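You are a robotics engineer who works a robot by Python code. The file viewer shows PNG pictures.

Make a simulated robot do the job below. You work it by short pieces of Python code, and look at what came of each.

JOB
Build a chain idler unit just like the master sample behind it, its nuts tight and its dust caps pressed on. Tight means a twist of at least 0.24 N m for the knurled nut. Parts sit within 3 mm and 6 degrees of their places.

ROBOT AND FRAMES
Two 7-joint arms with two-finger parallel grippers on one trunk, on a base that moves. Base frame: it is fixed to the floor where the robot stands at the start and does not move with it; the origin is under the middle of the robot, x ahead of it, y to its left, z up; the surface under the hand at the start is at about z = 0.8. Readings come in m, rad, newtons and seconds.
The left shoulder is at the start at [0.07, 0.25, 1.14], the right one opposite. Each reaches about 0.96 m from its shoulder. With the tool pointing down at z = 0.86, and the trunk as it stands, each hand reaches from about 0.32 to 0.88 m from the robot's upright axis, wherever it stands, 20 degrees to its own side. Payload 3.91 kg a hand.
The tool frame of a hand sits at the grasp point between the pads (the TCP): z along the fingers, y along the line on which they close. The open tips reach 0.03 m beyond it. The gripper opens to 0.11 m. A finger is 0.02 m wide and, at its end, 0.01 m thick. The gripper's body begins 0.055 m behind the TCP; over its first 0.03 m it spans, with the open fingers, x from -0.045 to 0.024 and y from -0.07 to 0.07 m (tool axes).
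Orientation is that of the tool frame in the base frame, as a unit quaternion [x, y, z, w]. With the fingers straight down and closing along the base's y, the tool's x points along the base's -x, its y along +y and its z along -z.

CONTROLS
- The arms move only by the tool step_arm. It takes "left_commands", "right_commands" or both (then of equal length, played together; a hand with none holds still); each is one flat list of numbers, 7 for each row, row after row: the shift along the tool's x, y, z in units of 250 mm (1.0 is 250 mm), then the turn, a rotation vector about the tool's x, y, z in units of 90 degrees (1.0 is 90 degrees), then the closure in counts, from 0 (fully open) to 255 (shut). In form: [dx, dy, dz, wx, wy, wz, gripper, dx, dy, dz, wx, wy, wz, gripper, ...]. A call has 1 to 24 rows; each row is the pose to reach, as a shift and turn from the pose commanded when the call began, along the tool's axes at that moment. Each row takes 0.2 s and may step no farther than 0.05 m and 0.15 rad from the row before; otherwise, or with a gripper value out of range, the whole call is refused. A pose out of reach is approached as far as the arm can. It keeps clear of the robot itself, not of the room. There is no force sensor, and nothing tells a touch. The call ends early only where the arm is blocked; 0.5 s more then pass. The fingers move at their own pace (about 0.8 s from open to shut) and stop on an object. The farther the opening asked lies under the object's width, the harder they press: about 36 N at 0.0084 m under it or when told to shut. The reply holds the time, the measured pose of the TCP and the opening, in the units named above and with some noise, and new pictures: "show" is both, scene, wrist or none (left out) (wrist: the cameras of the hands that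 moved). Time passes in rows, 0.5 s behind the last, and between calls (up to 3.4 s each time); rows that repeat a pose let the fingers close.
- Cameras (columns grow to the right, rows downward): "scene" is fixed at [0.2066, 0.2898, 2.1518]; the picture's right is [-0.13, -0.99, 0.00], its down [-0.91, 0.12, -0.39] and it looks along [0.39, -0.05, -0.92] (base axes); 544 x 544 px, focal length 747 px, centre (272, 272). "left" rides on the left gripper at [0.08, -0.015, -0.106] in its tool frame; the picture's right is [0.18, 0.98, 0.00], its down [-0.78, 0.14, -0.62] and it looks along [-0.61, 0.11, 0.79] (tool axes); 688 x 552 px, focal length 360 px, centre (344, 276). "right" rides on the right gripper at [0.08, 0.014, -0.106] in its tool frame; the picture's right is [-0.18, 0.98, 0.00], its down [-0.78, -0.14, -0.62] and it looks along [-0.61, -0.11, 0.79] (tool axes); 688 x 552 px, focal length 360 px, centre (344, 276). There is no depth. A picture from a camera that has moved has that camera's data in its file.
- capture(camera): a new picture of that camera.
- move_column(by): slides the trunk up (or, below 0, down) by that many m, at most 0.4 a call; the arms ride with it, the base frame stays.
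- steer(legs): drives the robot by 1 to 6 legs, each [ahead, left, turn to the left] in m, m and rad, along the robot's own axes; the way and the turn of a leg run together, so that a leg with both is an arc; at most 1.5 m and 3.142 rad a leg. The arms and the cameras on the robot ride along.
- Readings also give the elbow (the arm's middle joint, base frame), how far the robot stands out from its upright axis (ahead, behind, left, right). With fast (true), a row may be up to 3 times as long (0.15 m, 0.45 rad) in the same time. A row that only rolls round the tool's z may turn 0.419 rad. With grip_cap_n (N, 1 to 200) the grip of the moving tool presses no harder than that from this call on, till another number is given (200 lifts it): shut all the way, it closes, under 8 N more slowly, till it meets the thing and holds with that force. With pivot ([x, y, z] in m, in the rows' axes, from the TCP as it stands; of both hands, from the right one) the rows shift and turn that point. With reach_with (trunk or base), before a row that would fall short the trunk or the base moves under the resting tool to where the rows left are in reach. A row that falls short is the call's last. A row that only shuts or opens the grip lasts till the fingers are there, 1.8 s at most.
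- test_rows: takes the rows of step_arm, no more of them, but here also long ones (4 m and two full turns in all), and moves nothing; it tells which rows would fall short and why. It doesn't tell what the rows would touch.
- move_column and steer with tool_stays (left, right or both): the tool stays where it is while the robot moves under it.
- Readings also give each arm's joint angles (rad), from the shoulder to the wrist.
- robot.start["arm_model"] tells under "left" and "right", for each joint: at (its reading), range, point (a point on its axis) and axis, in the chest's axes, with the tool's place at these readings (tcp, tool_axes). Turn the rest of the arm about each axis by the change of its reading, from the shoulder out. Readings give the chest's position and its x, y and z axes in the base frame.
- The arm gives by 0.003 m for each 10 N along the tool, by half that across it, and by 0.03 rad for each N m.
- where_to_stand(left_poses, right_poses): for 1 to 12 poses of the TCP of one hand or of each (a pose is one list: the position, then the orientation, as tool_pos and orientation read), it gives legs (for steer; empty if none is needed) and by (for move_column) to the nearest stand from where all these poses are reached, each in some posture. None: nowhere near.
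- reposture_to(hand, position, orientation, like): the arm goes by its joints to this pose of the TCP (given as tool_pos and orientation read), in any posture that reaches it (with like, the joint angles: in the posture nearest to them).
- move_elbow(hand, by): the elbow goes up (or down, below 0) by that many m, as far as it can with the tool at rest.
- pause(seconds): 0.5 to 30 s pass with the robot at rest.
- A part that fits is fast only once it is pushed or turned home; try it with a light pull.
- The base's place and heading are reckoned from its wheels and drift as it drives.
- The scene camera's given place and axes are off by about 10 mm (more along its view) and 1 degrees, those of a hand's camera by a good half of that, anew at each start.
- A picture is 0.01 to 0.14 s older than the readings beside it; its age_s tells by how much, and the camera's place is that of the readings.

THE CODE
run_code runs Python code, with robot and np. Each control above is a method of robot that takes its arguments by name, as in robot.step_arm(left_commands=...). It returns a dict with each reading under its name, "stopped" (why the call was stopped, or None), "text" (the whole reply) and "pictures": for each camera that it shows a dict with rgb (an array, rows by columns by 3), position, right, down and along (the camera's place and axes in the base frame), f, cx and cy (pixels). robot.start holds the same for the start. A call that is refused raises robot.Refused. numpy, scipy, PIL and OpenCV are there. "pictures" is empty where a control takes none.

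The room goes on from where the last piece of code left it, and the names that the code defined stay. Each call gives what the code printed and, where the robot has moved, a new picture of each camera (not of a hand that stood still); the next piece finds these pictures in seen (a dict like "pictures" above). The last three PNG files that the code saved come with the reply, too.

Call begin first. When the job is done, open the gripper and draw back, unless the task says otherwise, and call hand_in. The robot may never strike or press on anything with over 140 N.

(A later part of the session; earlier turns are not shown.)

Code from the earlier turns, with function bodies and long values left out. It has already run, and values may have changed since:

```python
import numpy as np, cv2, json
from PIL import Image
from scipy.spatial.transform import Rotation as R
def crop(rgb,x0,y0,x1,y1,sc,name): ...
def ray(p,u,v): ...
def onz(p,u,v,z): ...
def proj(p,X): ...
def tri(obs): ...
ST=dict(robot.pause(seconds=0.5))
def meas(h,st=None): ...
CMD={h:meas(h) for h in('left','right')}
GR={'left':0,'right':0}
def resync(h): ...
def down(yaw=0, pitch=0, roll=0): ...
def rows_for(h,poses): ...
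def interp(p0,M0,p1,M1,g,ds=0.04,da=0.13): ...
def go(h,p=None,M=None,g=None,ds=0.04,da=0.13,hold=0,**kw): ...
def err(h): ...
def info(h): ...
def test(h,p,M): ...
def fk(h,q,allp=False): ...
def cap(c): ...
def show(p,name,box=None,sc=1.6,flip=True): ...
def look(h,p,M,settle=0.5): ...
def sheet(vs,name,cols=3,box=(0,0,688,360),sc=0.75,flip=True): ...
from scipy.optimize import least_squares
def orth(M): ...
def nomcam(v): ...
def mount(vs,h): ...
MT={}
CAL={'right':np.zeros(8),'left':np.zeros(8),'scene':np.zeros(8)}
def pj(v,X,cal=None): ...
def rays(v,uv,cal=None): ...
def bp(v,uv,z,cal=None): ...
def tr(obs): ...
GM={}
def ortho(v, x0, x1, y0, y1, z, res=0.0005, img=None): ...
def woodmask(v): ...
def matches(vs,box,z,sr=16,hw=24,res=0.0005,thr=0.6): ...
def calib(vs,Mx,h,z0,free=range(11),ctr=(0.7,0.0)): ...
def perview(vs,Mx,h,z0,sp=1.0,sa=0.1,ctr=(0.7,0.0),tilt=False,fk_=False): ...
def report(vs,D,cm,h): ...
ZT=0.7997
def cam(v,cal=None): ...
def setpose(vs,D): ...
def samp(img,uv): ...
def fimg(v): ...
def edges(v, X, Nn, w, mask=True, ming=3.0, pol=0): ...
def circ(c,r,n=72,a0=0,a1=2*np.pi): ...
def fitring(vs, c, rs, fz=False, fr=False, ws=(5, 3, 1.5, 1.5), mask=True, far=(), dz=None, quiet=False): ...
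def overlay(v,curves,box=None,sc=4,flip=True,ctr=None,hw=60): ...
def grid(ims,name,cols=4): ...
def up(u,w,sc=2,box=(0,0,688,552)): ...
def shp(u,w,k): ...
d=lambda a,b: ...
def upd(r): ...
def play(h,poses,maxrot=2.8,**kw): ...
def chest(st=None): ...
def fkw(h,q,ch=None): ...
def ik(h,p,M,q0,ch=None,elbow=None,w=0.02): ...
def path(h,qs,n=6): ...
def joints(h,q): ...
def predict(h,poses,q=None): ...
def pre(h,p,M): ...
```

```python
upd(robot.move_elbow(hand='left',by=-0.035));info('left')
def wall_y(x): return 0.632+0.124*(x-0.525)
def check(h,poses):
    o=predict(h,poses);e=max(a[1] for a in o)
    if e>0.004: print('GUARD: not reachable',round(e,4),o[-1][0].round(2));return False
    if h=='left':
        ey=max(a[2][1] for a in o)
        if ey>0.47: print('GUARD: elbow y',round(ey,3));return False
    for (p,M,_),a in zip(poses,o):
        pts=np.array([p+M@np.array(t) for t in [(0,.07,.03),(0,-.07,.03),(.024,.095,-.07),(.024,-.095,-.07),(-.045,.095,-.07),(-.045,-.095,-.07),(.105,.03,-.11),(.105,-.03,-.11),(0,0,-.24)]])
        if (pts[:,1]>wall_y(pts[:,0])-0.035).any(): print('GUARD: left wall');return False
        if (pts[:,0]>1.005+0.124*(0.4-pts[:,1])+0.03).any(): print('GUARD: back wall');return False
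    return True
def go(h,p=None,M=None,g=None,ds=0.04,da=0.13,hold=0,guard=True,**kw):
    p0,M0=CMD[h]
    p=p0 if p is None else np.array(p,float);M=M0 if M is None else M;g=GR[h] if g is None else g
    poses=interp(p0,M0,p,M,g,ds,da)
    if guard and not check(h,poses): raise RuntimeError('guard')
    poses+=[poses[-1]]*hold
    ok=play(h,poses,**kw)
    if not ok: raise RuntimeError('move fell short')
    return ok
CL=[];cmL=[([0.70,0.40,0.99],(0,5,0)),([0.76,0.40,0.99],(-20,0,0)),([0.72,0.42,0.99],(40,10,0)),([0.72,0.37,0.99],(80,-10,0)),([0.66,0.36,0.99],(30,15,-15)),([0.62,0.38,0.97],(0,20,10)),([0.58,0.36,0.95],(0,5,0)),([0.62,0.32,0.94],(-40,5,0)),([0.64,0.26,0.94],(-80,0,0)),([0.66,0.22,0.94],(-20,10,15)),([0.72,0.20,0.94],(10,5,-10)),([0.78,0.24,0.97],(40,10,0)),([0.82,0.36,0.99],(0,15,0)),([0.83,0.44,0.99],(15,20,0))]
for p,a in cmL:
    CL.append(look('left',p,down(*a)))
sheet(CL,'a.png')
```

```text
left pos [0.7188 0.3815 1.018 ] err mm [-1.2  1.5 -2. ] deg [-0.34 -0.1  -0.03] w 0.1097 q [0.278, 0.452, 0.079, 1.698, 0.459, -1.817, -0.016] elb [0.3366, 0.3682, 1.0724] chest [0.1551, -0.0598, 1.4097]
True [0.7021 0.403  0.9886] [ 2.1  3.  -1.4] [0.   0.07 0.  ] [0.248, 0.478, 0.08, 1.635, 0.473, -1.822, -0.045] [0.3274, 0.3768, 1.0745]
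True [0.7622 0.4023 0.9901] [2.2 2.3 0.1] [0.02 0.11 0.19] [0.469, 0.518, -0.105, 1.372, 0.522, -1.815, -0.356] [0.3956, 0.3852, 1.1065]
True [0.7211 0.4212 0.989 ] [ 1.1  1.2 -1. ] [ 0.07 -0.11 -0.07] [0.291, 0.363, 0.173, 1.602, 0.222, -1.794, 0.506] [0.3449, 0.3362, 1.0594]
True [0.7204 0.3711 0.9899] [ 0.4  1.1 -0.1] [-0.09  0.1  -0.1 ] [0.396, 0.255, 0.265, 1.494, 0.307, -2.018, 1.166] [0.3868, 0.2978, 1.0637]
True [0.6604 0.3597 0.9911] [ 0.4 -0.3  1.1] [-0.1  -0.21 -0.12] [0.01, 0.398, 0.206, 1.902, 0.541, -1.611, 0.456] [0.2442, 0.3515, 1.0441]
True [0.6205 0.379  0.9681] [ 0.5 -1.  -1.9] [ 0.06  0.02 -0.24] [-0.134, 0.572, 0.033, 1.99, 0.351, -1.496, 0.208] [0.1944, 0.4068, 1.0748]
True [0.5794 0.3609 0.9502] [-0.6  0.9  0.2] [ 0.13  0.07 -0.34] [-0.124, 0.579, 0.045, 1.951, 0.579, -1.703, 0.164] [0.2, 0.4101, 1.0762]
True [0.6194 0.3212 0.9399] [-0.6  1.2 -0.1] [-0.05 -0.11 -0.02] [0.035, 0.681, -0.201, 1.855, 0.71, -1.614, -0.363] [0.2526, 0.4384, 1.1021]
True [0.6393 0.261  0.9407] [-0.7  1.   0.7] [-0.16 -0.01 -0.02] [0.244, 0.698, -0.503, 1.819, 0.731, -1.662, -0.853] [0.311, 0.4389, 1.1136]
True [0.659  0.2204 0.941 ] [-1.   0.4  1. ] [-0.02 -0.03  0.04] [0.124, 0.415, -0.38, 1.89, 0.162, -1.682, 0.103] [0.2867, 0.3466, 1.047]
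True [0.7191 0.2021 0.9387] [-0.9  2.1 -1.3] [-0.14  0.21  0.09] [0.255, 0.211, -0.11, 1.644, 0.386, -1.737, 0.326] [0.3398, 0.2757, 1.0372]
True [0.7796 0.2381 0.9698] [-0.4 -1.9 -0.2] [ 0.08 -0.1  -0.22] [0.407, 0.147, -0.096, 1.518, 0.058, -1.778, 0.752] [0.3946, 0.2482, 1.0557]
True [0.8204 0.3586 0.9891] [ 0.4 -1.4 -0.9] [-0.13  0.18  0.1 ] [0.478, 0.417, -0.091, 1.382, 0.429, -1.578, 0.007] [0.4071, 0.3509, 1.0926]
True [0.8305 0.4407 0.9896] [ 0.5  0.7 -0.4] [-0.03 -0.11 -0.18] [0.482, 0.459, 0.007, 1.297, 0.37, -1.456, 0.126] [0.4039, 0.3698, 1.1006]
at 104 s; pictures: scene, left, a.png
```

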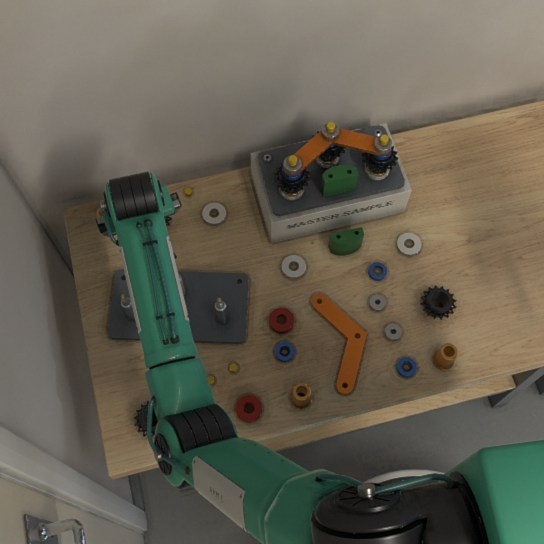

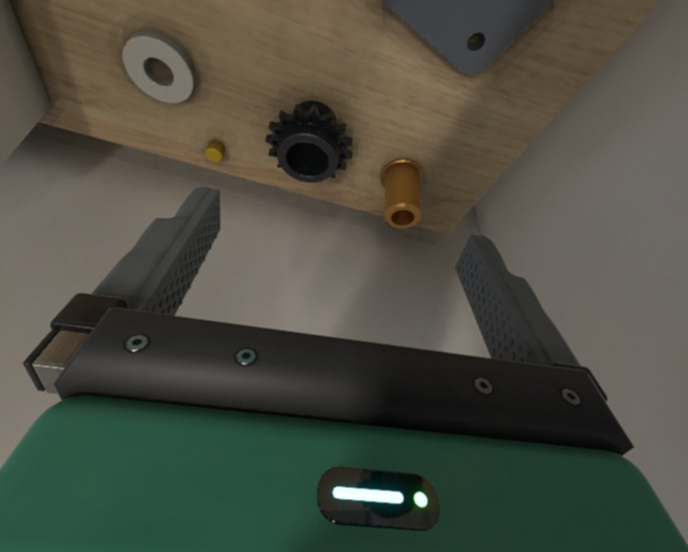

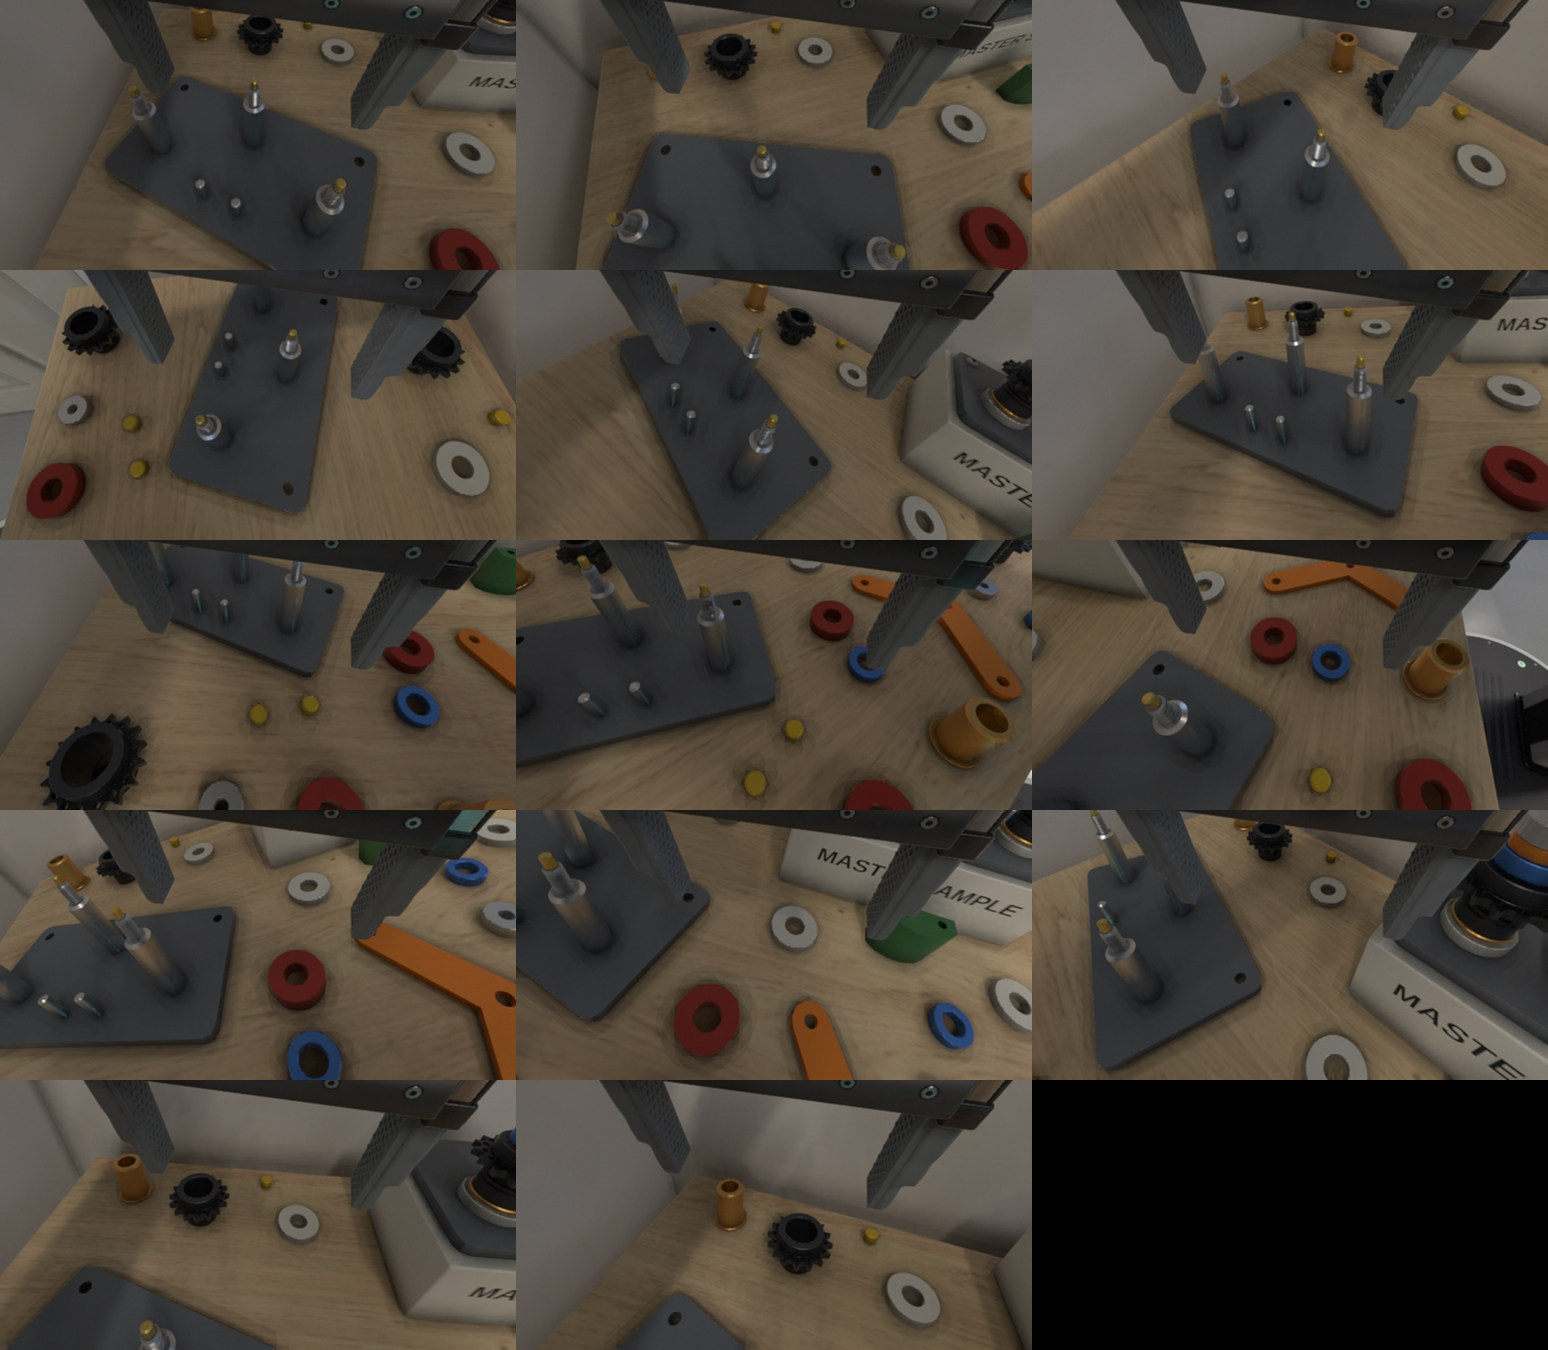

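```python
MT['left']=mount(CL,'left');print(MT['left'])
BOX=(0.45,1.0,0.0,0.6)
z=ZT
for sr in (24,10):
    Mx=matches(CL,BOX,ZT,sr=sr,thr=0.55);print(len(Mx))
    g,D=perview(CL,Mx,'left',ZT,sp=0.6,sa=0.07,ctr=(0.7,0.35));CAL['left']=np.r_[g[:6],0,0]
setpose(CL,D)
Mx=matches(CL,BOX,g[6],sr=4,thr=0.55);print(len(Mx))
g,D=perview(CL,Mx,'left',ZT,sp=0.6,sa=0.07,ctr=(0.7,0.35));CAL['left']=np.r_[g[:6],0,0];setpose(CL,D);MxL=Mx
report(CL,D,cmL,'left')
print(np.bincount(Mx[:,:2].astype(int).ravel()))
grid([ortho(v,0.58,0.84,0.24,0.56,0.81,0.001)[0] for v in CL[:12]],'a.png',4)
```

```text
(array([ 0.0797, -0.0139, -0.1056]), array([[ 0.1784, -0.7756, -0.6055],
       [ 0.984 ,  0.1407,  0.1098],
       [ 0.    , -0.6154,  0.7882]]), array([0.0009, 0.0009, 0.0008]))
2563
res px 0.12016292958182362 [-1.7679 -1.1675 -4.3475] [ 0.03    0.4444 -0.671 ] [ 0.7975  0.     -0.      0.     -0.    ]
2713
res px 0.12036780051923301 [-1.7023 -1.446  -4.2033] [ 0.0042  0.4157 -0.6732] [ 0.7973  0.     -0.      0.     -0.    ]
2711
res px 0.11719991376277505 [-1.8368 -1.3335 -4.2821] [ 0.0247  0.4531 -0.688 ] [ 0.7973  0.     -0.     -0.      0.    ]
true-cam [-0.37 -0.39  1.76] [ 0.01  0.04 -0.02] true-tool [-2.03 -0.9  -0.35] [-0.01 -0.06 -0.05] true-cmd [ 0.07  2.1  -1.75] [-0.01  0.01 -0.05] true-fk [ 2.79  1.07 -1.92]
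true-cam [-0.46  0.17 -0.58] [ 0.02 -0.01  0.05] true-tool [ 0.28 -0.3   0.02] [ 0.09 -0.06  0.  ] true-cmd [2.48 2.   0.12] [0.11 0.05 0.19] true-fk [ 3.64  0.73 -1.58]
true-cam [-0.6  -0.08  0.21] [ 0.02  0.1  -0.13] true-tool [-0.4   0.14  0.78] [ 0.03  0.01 -0.02] true-cmd [ 0.7   1.34 -0.22] [ 0.11 -0.09 -0.1 ] true-fk [ 3.73  1.17 -1.67]
true-cam [-0.94  0.6  -0.28] [0.04 0.06 0.  ] true-tool [ 0.78  1.38 -0.65] [-0.1  -0.02 -0.04] true-cmd [ 1.18  2.48 -0.75] [-0.18  0.08 -0.14] true-fk [ 4.08  1.93 -2.75]
true-cam [-0.69  0.06  0.35] [-0.06  0.02 -0.03] true-tool [-0.33  0.49 -0.14] [ 0.1  -0.02  0.07] true-cmd [0.07 0.19 0.96] [ 0.   -0.23 -0.05] true-fk [ 3.21  1.67 -2.77]
true-cam [ 0.61 -0.02 -0.39] [ 0.01 -0.01 -0.02] true-tool [-0.47 -0.12 -0.47] [-0.1  -0.01 -0.01] true-cmd [ 0.03 -1.12 -2.37] [-0.04  0.01 -0.25] true-fk [ 2.56  0.55 -3.63]
true-cam [ 0.16 -0.36 -0.3 ] [ 0.01 -0.02 -0.  ] true-tool [-0.33 -0.09 -0.22] [0.02 0.11 0.06] true-cmd [-0.93  0.81 -0.02] [ 0.15  0.18 -0.28] true-fk [ 3.23  1.87 -2.59]
true-cam [ 0.4  -0.14 -0.57] [-0.08 -0.    0.06] true-tool [ 0.03 -0.46  0.21] [-0.03 -0.    0.06] true-cmd [-0.57  0.74  0.11] [-0.07 -0.11  0.04] true-fk [ 2.68  1.26 -3.21]
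true-cam [ 0.41  0.65 -0.48] [0.   0.09 0.06] true-tool [-0.21  0.41  0.  ] [-0.09  0.03  0.04] true-cmd [-0.91  1.41  0.7 ] [-0.25  0.01  0.02] true-fk [ 2.8   2.17 -3.14]
true-cam [-0.15  0.23 -0.3 ] [ 0.03 -0.03  0.01] true-tool [-0.33 -0.31 -0.74] [ 0.01  0.15 -0.01] true-cmd [-1.33  0.09  0.26] [-0.01  0.11  0.03] true-fk [ 2.24  0.71 -3.32]
true-cam [ 0.52 -0.02 -0.32] [0.03 0.04 0.01] true-tool [0.86 0.27 1.28] [ 0.16 -0.01 -0.13] true-cmd [-0.04  2.37 -0.02] [ 0.01  0.2  -0.03] true-fk [ 2.02 -0.55 -3.08]
true-cam [ 0.89 -0.53  0.05] [ 0.01 -0.02 -0.01] true-tool [ 0.14  1.8  -0.37] [-0.17 -0.06 -0.01] true-cmd [-0.26 -0.1  -0.57] [-0.1  -0.16 -0.23] true-fk [ 4.07 -0.28 -2.98]
true-cam [-0.86  0.3  -0.05] [-0.02 -0.   -0.05] true-tool [-0.47  0.19 -0.38] [-0.01 -0.    0.06] true-cmd [-0.07 -1.21 -1.28] [-0.14  0.18  0.16] true-fk [ 2.08  1.05 -2.28]
true-cam [ 0.98 -0.53  0.94] [-0.   -0.04  0.03] true-tool [-0.18  0.57  0.15] [ 0.04 -0.09  0.03] true-cmd [ 0.32  1.27 -0.25] [ 0.01 -0.19 -0.15] true-fk [ 2.09  0.75 -2.4 ]
[0.63 0.36 0.63 0.66 0.69 0.53 0.92 1.15 0.88 0.7  0.76 0.6 ]
[418 537 502 380 507 291 199 313 338 357 299 533 517 231]
at 104 s; pictures: a.png
```

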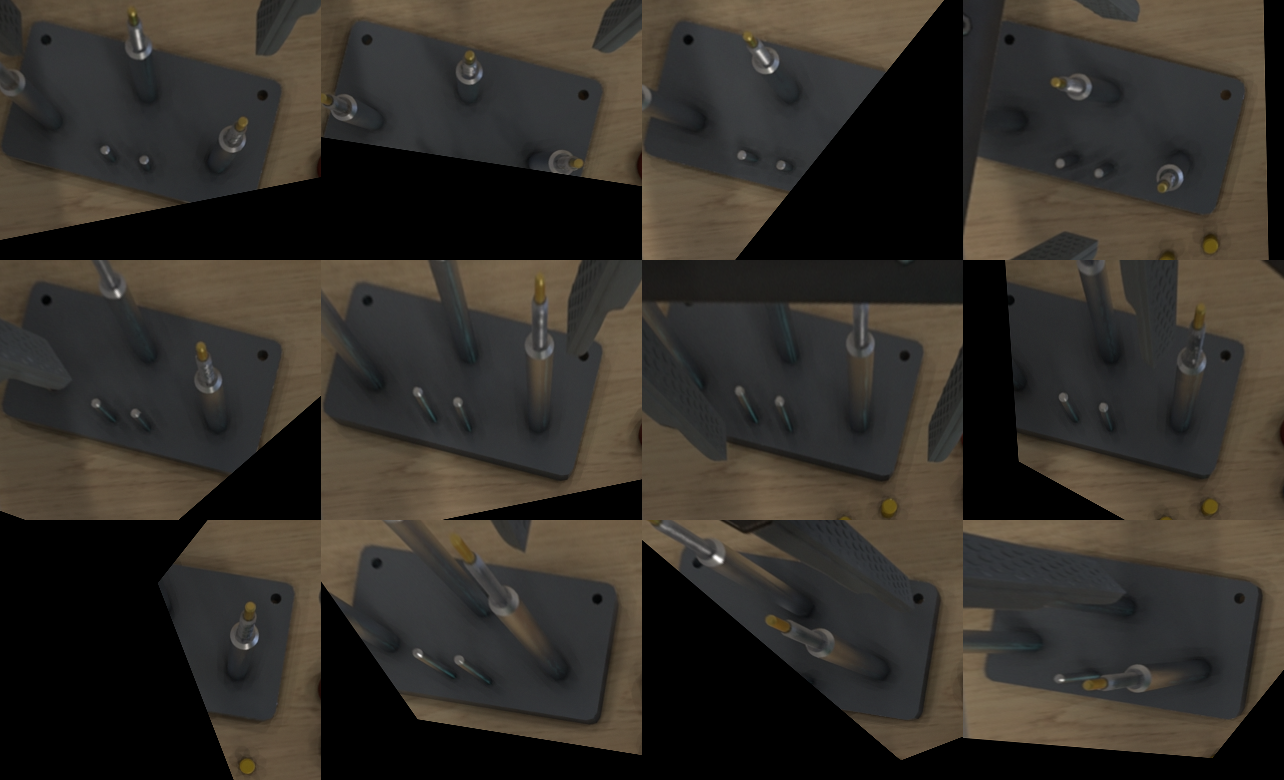

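```python
ZL=g[6]
def gam(im,k=0.7): return (255*(np.asarray(im)/255.)**k).astype(np.uint8)
hs=[]
for c in ([0.799,0.5135,0.808],[0.744,0.2975,0.808]):
    x=fitring(CL[:8],c,[0.005],ws=(6,4,2,1.5),far=(0,));hs.append(x)
print(np.linalg.norm(hs[0][:2]-hs[1][:2]))
tips={}
tips['R']=tr([(CL[0],*shp(341,183,0)),(CL[3],*shp(200,420,3)),(CL[4],*shp(773,417,4)),(CL[5],*shp(1360,357,5))])
tips['M']=tr([(CL[0],*shp(253,83,0)),(CL[1],*shp(762,149,1)),(CL[3],*shp(293,333,3)),(CL[2],*shp(1322,133,2))])
tips['L']=tr([(CL[0],*shp(133,90,0)),(CL[1],*shp(611,219,1)),(CL[2],*shp(1224,77,2))])
tips['p1']=tr([(CL[0],*shp(200,184,0)),(CL[3],*shp(229,336,3)),(CL[5],*shp(1249,408,5))])
tips['p2']=tr([(CL[0],*shp(236,203,0)),(CL[3],*shp(218,366,3)),(CL[5],*shp(1280,419,5))])
for k,v in tips.items(): print(k,v)
def sil(v,c,r,z0,z1,n=12):
    d=np.array(c[:2])-cam(v)[0][:2];D_=np.linalg.norm(d);d/=D_;t=np.array([-d[1],d[0]]);s_=r/D_;out=[]
    for sg in (1,-1):
        e=sg*t*np.sqrt(1-s_*s_)-d*s_;zz=np.linspace(z0,z1,n)
        out.append((np.c_[np.tile(np.array(c[:2])+r*e,(n,1)),zz],(np.tile(np.r_[e,0],(n,1)),np.tile([0,0,1.],(n,1)))))
    return out
ims=[]
T=tips['R'][0]
for k in (5,7,0,4):
    v=CL[k];ims.append(gam(overlay(v,[np.c_[np.tile(T[:2],(12,1)),np.linspace(0.81,0.92,12)]],ctr=T-[0,0,0.04],hw=90,sc=4)))
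grid(ims,'a.png',2)
```

```text
c [0.8012 0.5147 0.8091] h mm 9.36 dia mm [9.87] n 444 med px 0.16
c [0.7456 0.2977 0.8093] h mm 9.55 dia mm [10.25] n 432 med px 0.14
0.22398904915472923
R (array([0.6778, 0.3432, 0.9136]), [[0.7, 0.3], [0.3, 1.0], [-1.1, -0.6], [-0.3, -0.2]])
M (array([0.7476, 0.4132, 0.9116]), [[-1.3, 0.9], [1.0, -1.5], [-0.5, -0.3], [0.8, 0.0]])
L (array([0.7199, 0.5082, 0.9108]), [[0.4, -0.3], [-1.0, 0.8], [0.2, 0.3]])
p1 (array([0.6821, 0.4482, 0.8393]), [[0.1, 0.7], [0.3, 0.1], [-0.3, -0.3]])
p2 (array([0.6728, 0.4127, 0.8397]), [[-0.3, 0.1], [-0.0, 1.1], [-1.0, -0.6]])
at 104 s; pictures: a.png
```

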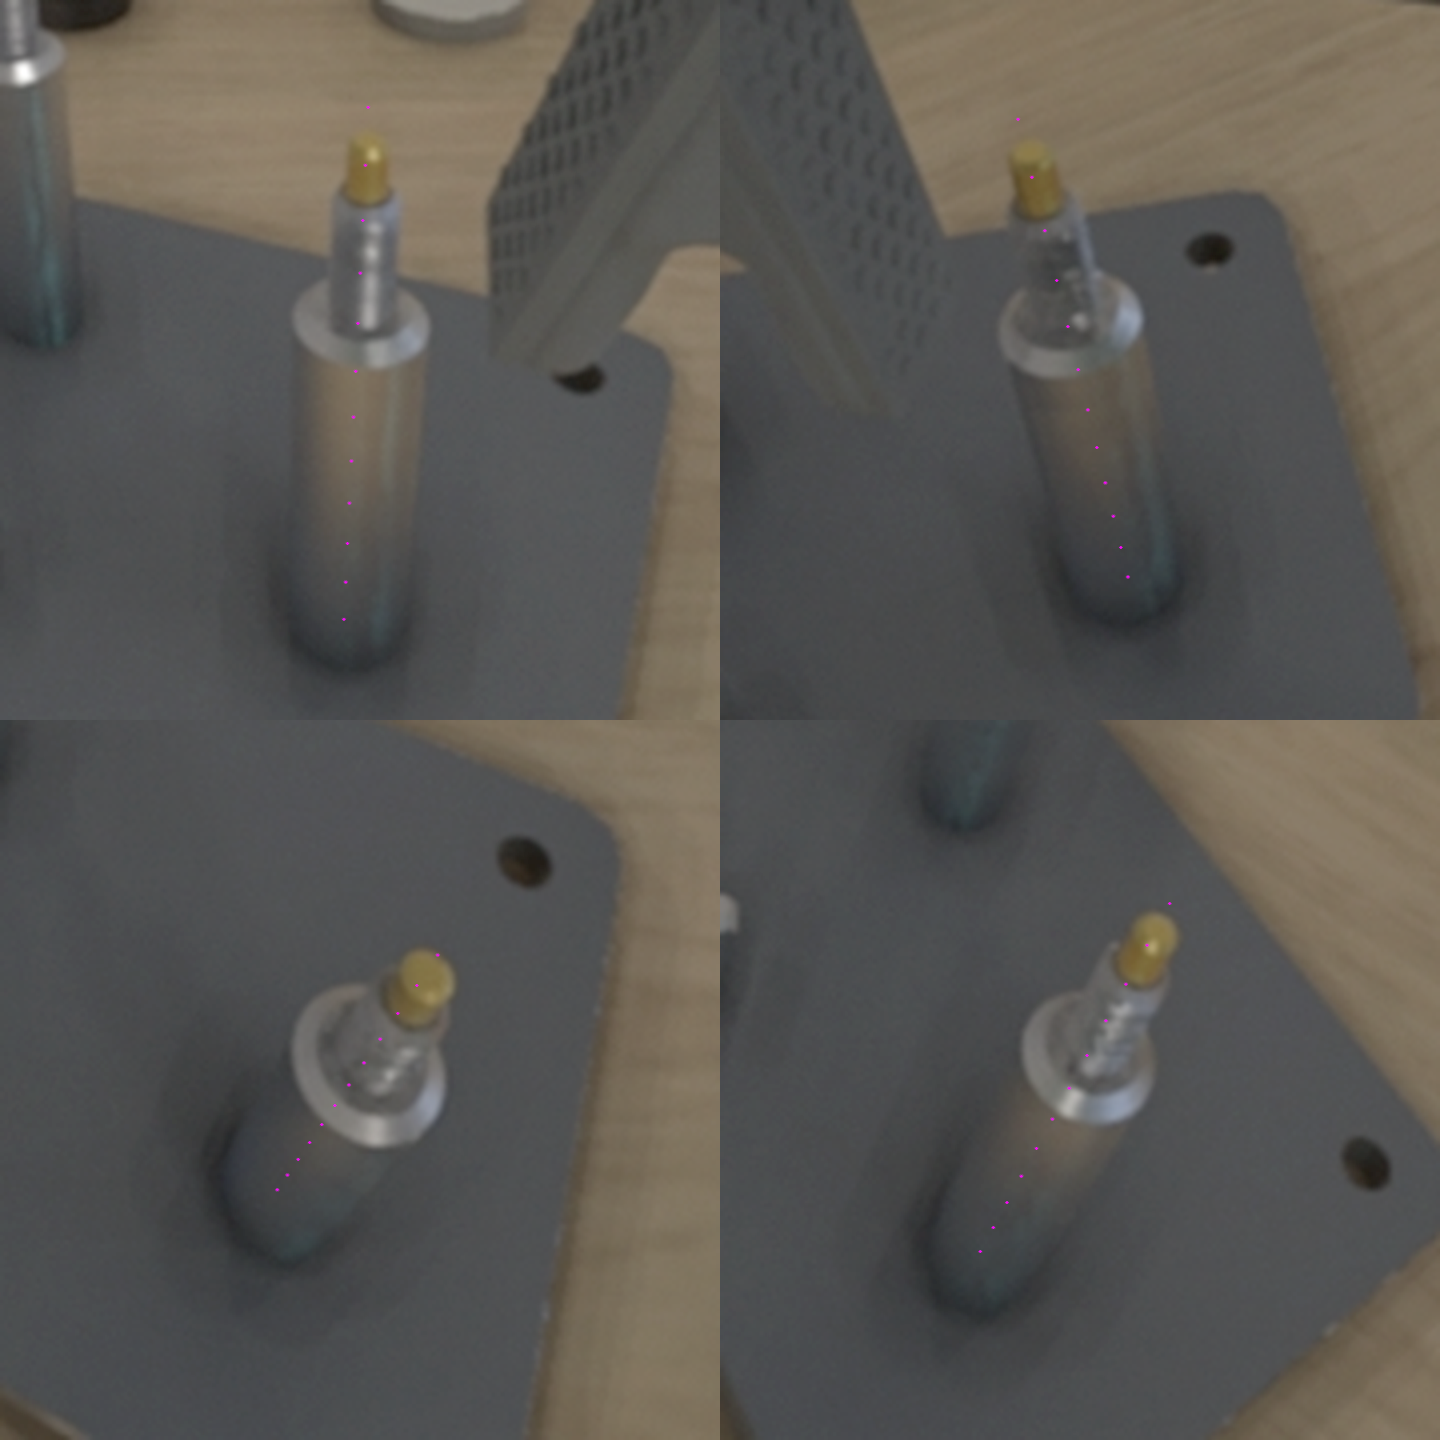

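```python
def vis(v,X,m=8):
    c,C,_,_=cam(v)
    if ((np.array(X)-c)@C)[2]<0.03: return False
    u=pj(v,X);return m<u[0]<688-m and m<u[1]<552-m and GM[v['h']][int(u[1]),int(u[0])]>0
def fitcyl(vs,c,r,z0,z1,ws=(3,2,1.5),fr=False):
    x=np.r_[c[:2],r]
    for w in ws:
        O=[]
        for v in vs:
            for k,(X,Nn) in enumerate(sil(v,x[:2],x[2],z0,z1)):
                E,n,ok=edges(v,X,Nn,w)
                if ok.sum()>2:O.append((v,k,E,n,ok))
        def f(y):
            return np.concatenate([((pj(v,sil(v,y[:2],x[2] if fr else y[2],z0,z1)[k][0])-E)*n).sum(1)[ok] for v,k,E,n,ok in O]+[(y-x)*10])
        rr=least_squares(f,x,loss='cauchy',f_scale=0.4,x_scale=1e-3);x=rr.x
    print('cyl',x[:2].round(5),'dia',round(x[2]*2000,2),len(rr.fun),np.median(abs(rr.fun)).round(2));return x
ims=[];PO={}
for k in 'LMR':
    T=tips[k][0];vs=[v for v in CL[:8] if vis(v,[T[0],T[1],0.88],15)]
    x=fitring(vs,[T[0],T[1],0.879],[0.0095],ws=(5,3,2,1.5),far=(-1,));PO[k]=x
    a=fitcyl(vs,x,0.005,0.886,0.899);b=fitcyl(vs,x,0.0032,0.904,0.910);fitcyl(vs,x,0.0095,0.85,0.875)
    ims+=[gam(overlay(v,[circ(x[:3],x[3],24)[0],circ([*x[:2],0.9025],a[2],12)[0],circ([*x[:2],0.9125],b[2],12)[0]],ctr=x[:3]+[0,0,.012],hw=40,sc=4)) for v in vs[-4:]]
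grid(ims,'a.png',4)
for k in('p1','p2'):
    T=tips[k][0];vs=[v for v in CL[:8] if vis(v,T,15)]
    PO[k]=fitring(vs,T,[0.003],ws=(2,1.5,1.5));fitcyl(vs,T,0.0038,0.82,0.836)
o=(hs[0][:2]+hs[1][:2])/2;ey=hs[0][:2]-hs[1][:2];ey/=np.linalg.norm(ey);ex=np.array([ey[1],-ey[0]])
for k,x in PO.items(): print(k,np.array([(x[:2]-o)@ex,(x[:2]-o)@ey])*1000)
```

```text
c [0.7198 0.5075 0.8807] h mm 80.96 dia mm [20.15] n 143 med px 0.13
cyl [0.7196 0.5072] dia 9.8 66 0.33
cyl [0.7199 0.5069] dia 6.63 65 0.32
cyl [0.7197 0.5075] dia 19.89 73 0.15
c [0.7471 0.4128 0.8807] h mm 80.98 dia mm [20.09] n 276 med px 0.12
cyl [0.7468 0.4125] dia 9.66 165 0.3
cyl [0.7471 0.4126] dia 6.35 166 0.44
cyl [0.7473 0.4129] dia 19.58 105 0.14
c [0.6777 0.3428 0.8807] h mm 81.04 dia mm [20.18] n 262 med px 0.08
cyl [0.6779 0.3427] dia 9.56 148 0.44
cyl [0.678  0.3428] dia 5.76 145 0.43
cyl [0.6775 0.3429] dia 19.98 110 0.16
c [0.6819 0.448  0.8396] h mm 39.94 dia mm [7.99] n 504 med px 0.13
cyl [0.6821 0.4496] dia 5.43 140 0.25
c [0.673  0.4132 0.8396] h mm 39.92 dia mm [8.01] n 504 med px 0.13
cyl [0.6726 0.4142] dia 5.52 148 0.34
L [-77.0153  84.8623]
M [-27.0582  -0.1613]
R [-76.9274 -85.1391]
p1 [-98.9809  17.833 ]
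p2 [-98.9647 -18.164 ]
at 104 s; pictures: a.png
```

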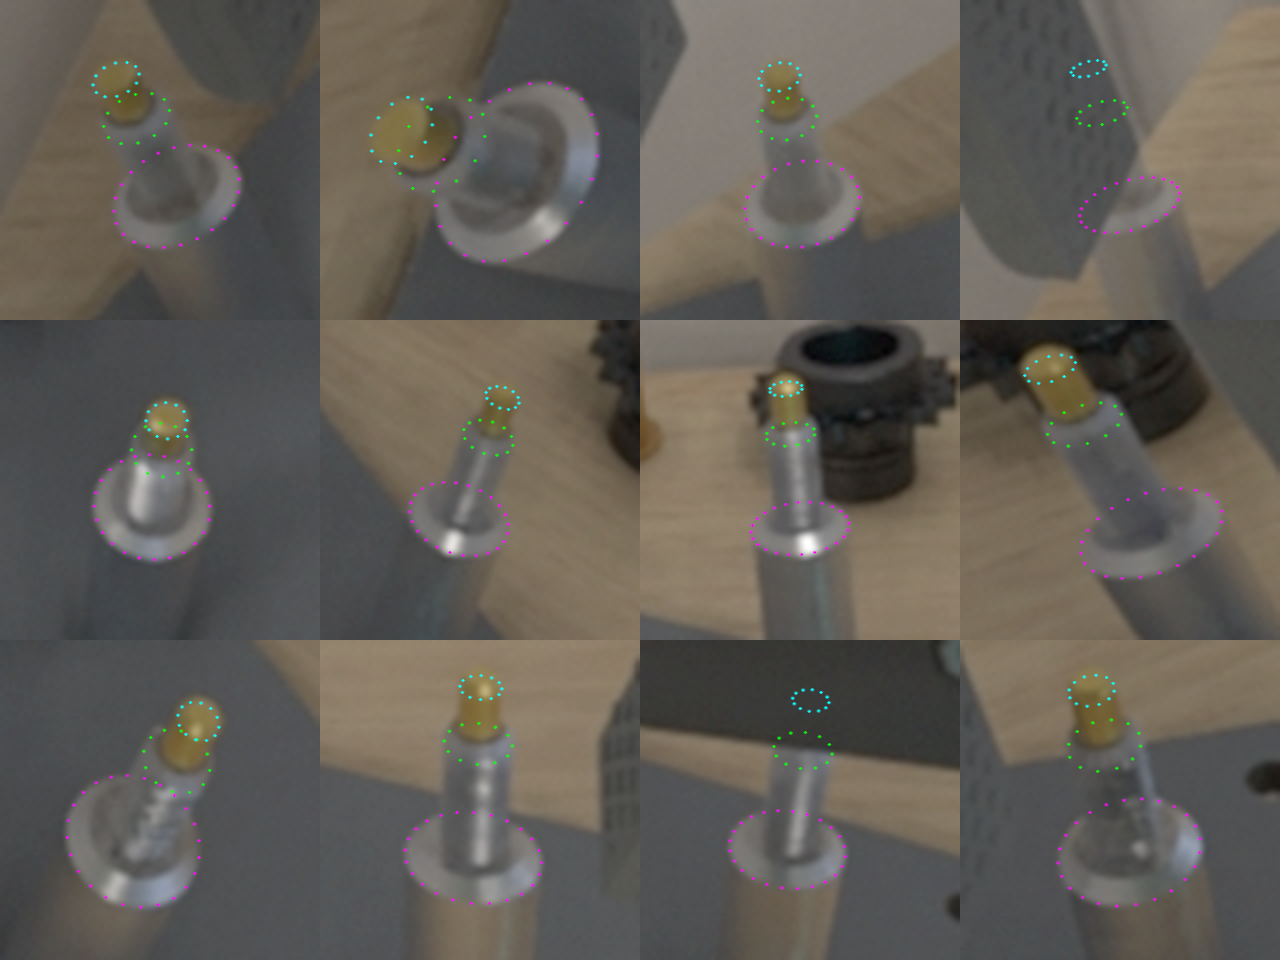

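```python
def capn(h,n=3):
    vs=[cap(h) for _ in range(n)];v=vs[-1];v['h']=h
    v['rgb']=np.clip(np.mean([u['rgb'] for u in vs],0)+0.5,0,255).astype(np.uint8);return v
def grip(h,g,**kw):
    p,M=CMD[h];ok=play(h,[(p,M,g)],**kw);upd(robot.pause(seconds=0.5));return ST[h+'_grip_width']
go('left',[0.80,0.42,1.03],down(0,25))
FG={'left':[],'right':[]}
for h in FG:
    for gg in (0,60,120,180,235):
        w=grip(h,gg);v=capn(h);v['w']=w;FG[h].append(v);print(h,gg,w)
    grip(h,0)
a=cap('left')['rgb'].astype(float);b=cap('left')['rgb'].astype(float);print((a-b).std())
grid([gam(np.array(Image.fromarray(v['rgb']).crop((140,160,560,360)).resize((840,400),Image.LANCZOS))) for v in FG['left']],'a.png',2)
grid([gam(np.array(Image.fromarray(v['rgb']).crop((140,160,560,360)).resize((840,400),Image.LANCZOS))) for v in FG['right']],'b.png',2)
```

```text
left 0 0.1097
left 60 0.084
left 120 0.0578
left 180 0.0322
left 235 0.0079
right 0 0.1103
right 60 0.084
right 120 0.0581
right 180 0.032
right 235 0.0079
1.3525829783408958
at 119 s; pictures: scene, left, a.png, b.png
```

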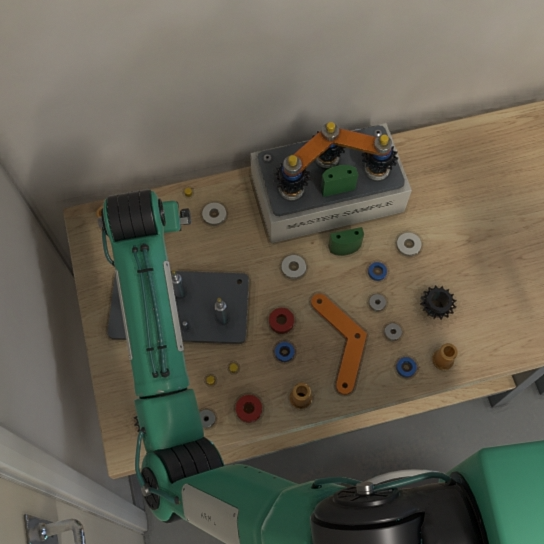

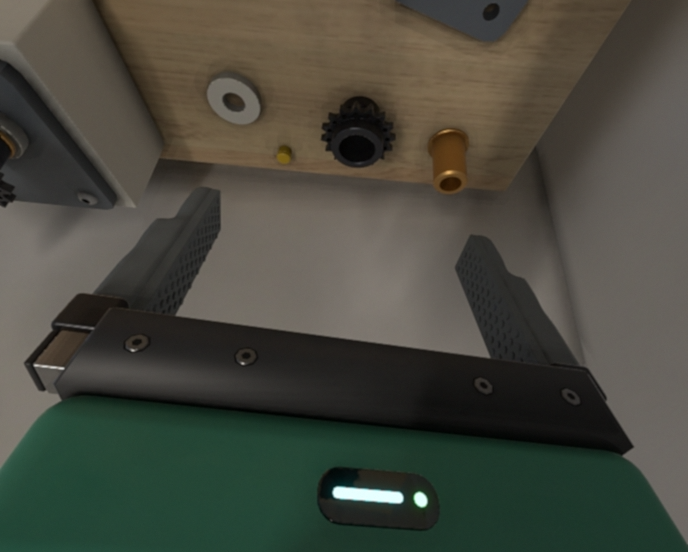

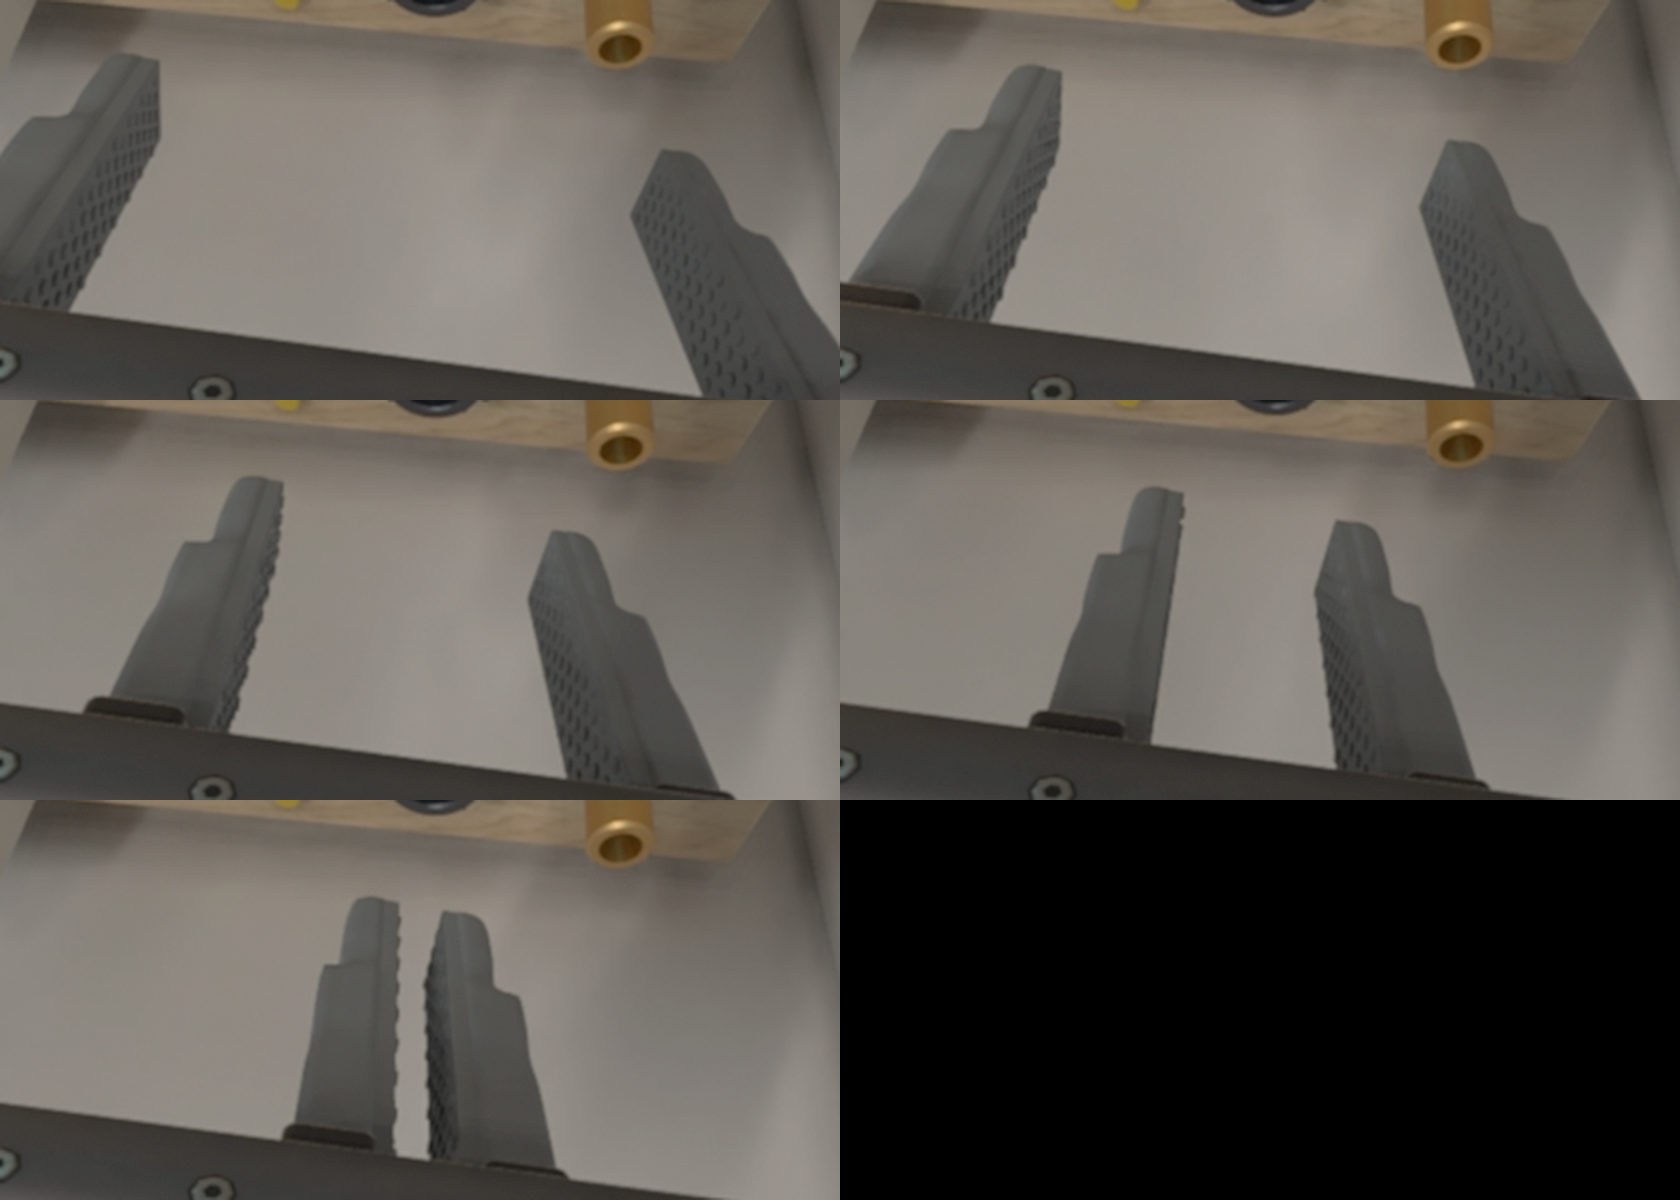

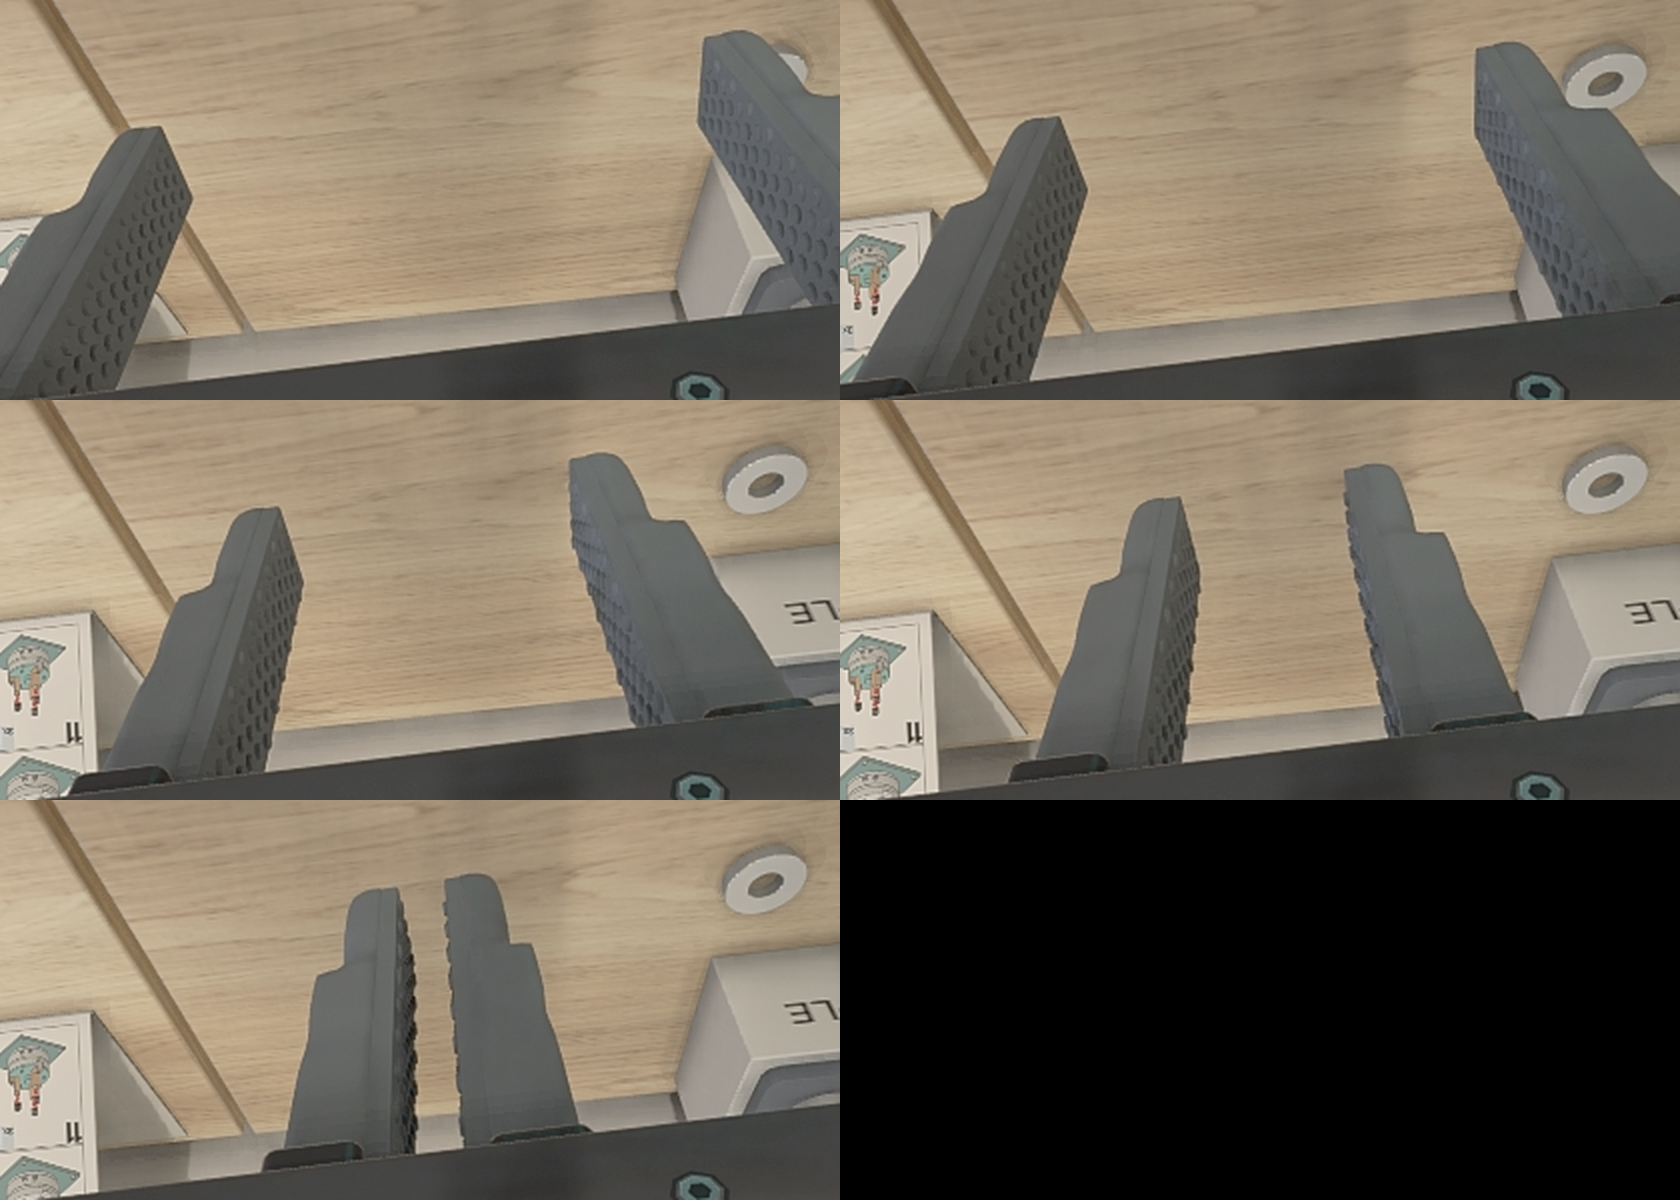

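```python
FC={'left':[(0,-1,1,159,60),(0,-1,-1,160,138),(0,1,1,662,149),(0,1,-1,631,215),(1,-1,1,221,71),(1,1,1,608,140),(1,1,-1,580,207),(2,-1,1,283,82),(2,1,1,553,130),(2,1,-1,528,199),(3,-1,1,344,93),(3,1,1,496,120),(3,1,-1,475,191),(4,-1,1,399,103),(4,1,1,443,111)],
'right':[(0,-1,1,160,126),(0,-1,-1,192,198),(0,1,1,704,38),(0,1,-1,698,121),(1,-1,1,218,117),(1,-1,-1,247,189),(1,1,1,637,49),(1,1,-1,635,132),(2,-1,1,277,107),(2,-1,-1,303,181),(2,1,1,571,60),(3,-1,1,339,97),(3,1,1,504,70),(4,-1,1,397,87),(4,1,1,444,80)]}
def toolcam(h):
    t,Mm=MT[h][:2];return t+Mm@CAL[h][:3],Mm@R.from_rotvec(CAL[h][3:6]).as_matrix()
FT={}
for h in FC:
    t,C=toolcam(h);print(h,t,C)
    def f(x):
        o=[]
        for k,sy,sx,X,Y in FC[h]:
            q=(np.array([x[0]+sx*x[3],x[1]+sy*(FG[h][k]['w']/2+x[4]),x[2]])-t)@C
            o+=list(q[:2]/q[2]*360+[343.5,275.5]-[140+X/2-.5,160+Y/2-.5])
        return np.array(o)
    r=least_squares(f,[0,0,.03,.01,0],x_scale=1e-3);print(r.x*1000,r.fun.std());FT[h]=r.x
```

```text
left [ 0.083  -0.0163 -0.1081] [[ 0.1925 -0.7736 -0.6037]
 [ 0.9813  0.1525  0.1175]
 [ 0.0012 -0.615   0.7885]]
[ 0.6903  0.6656 31.8426  9.512   0.9012] 0.20485214608004088
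right [ 0.0752  0.0098 -0.1032] [[-0.1767 -0.7756 -0.606 ]
 [ 0.9843 -0.1371 -0.1116]
 [ 0.0035 -0.6162  0.7876]]
[-0.095   0.1319 30.8556  9.4421  1.0234] 0.28396036265087626
at 119 s; pictures: none, as the robot has not moved
```

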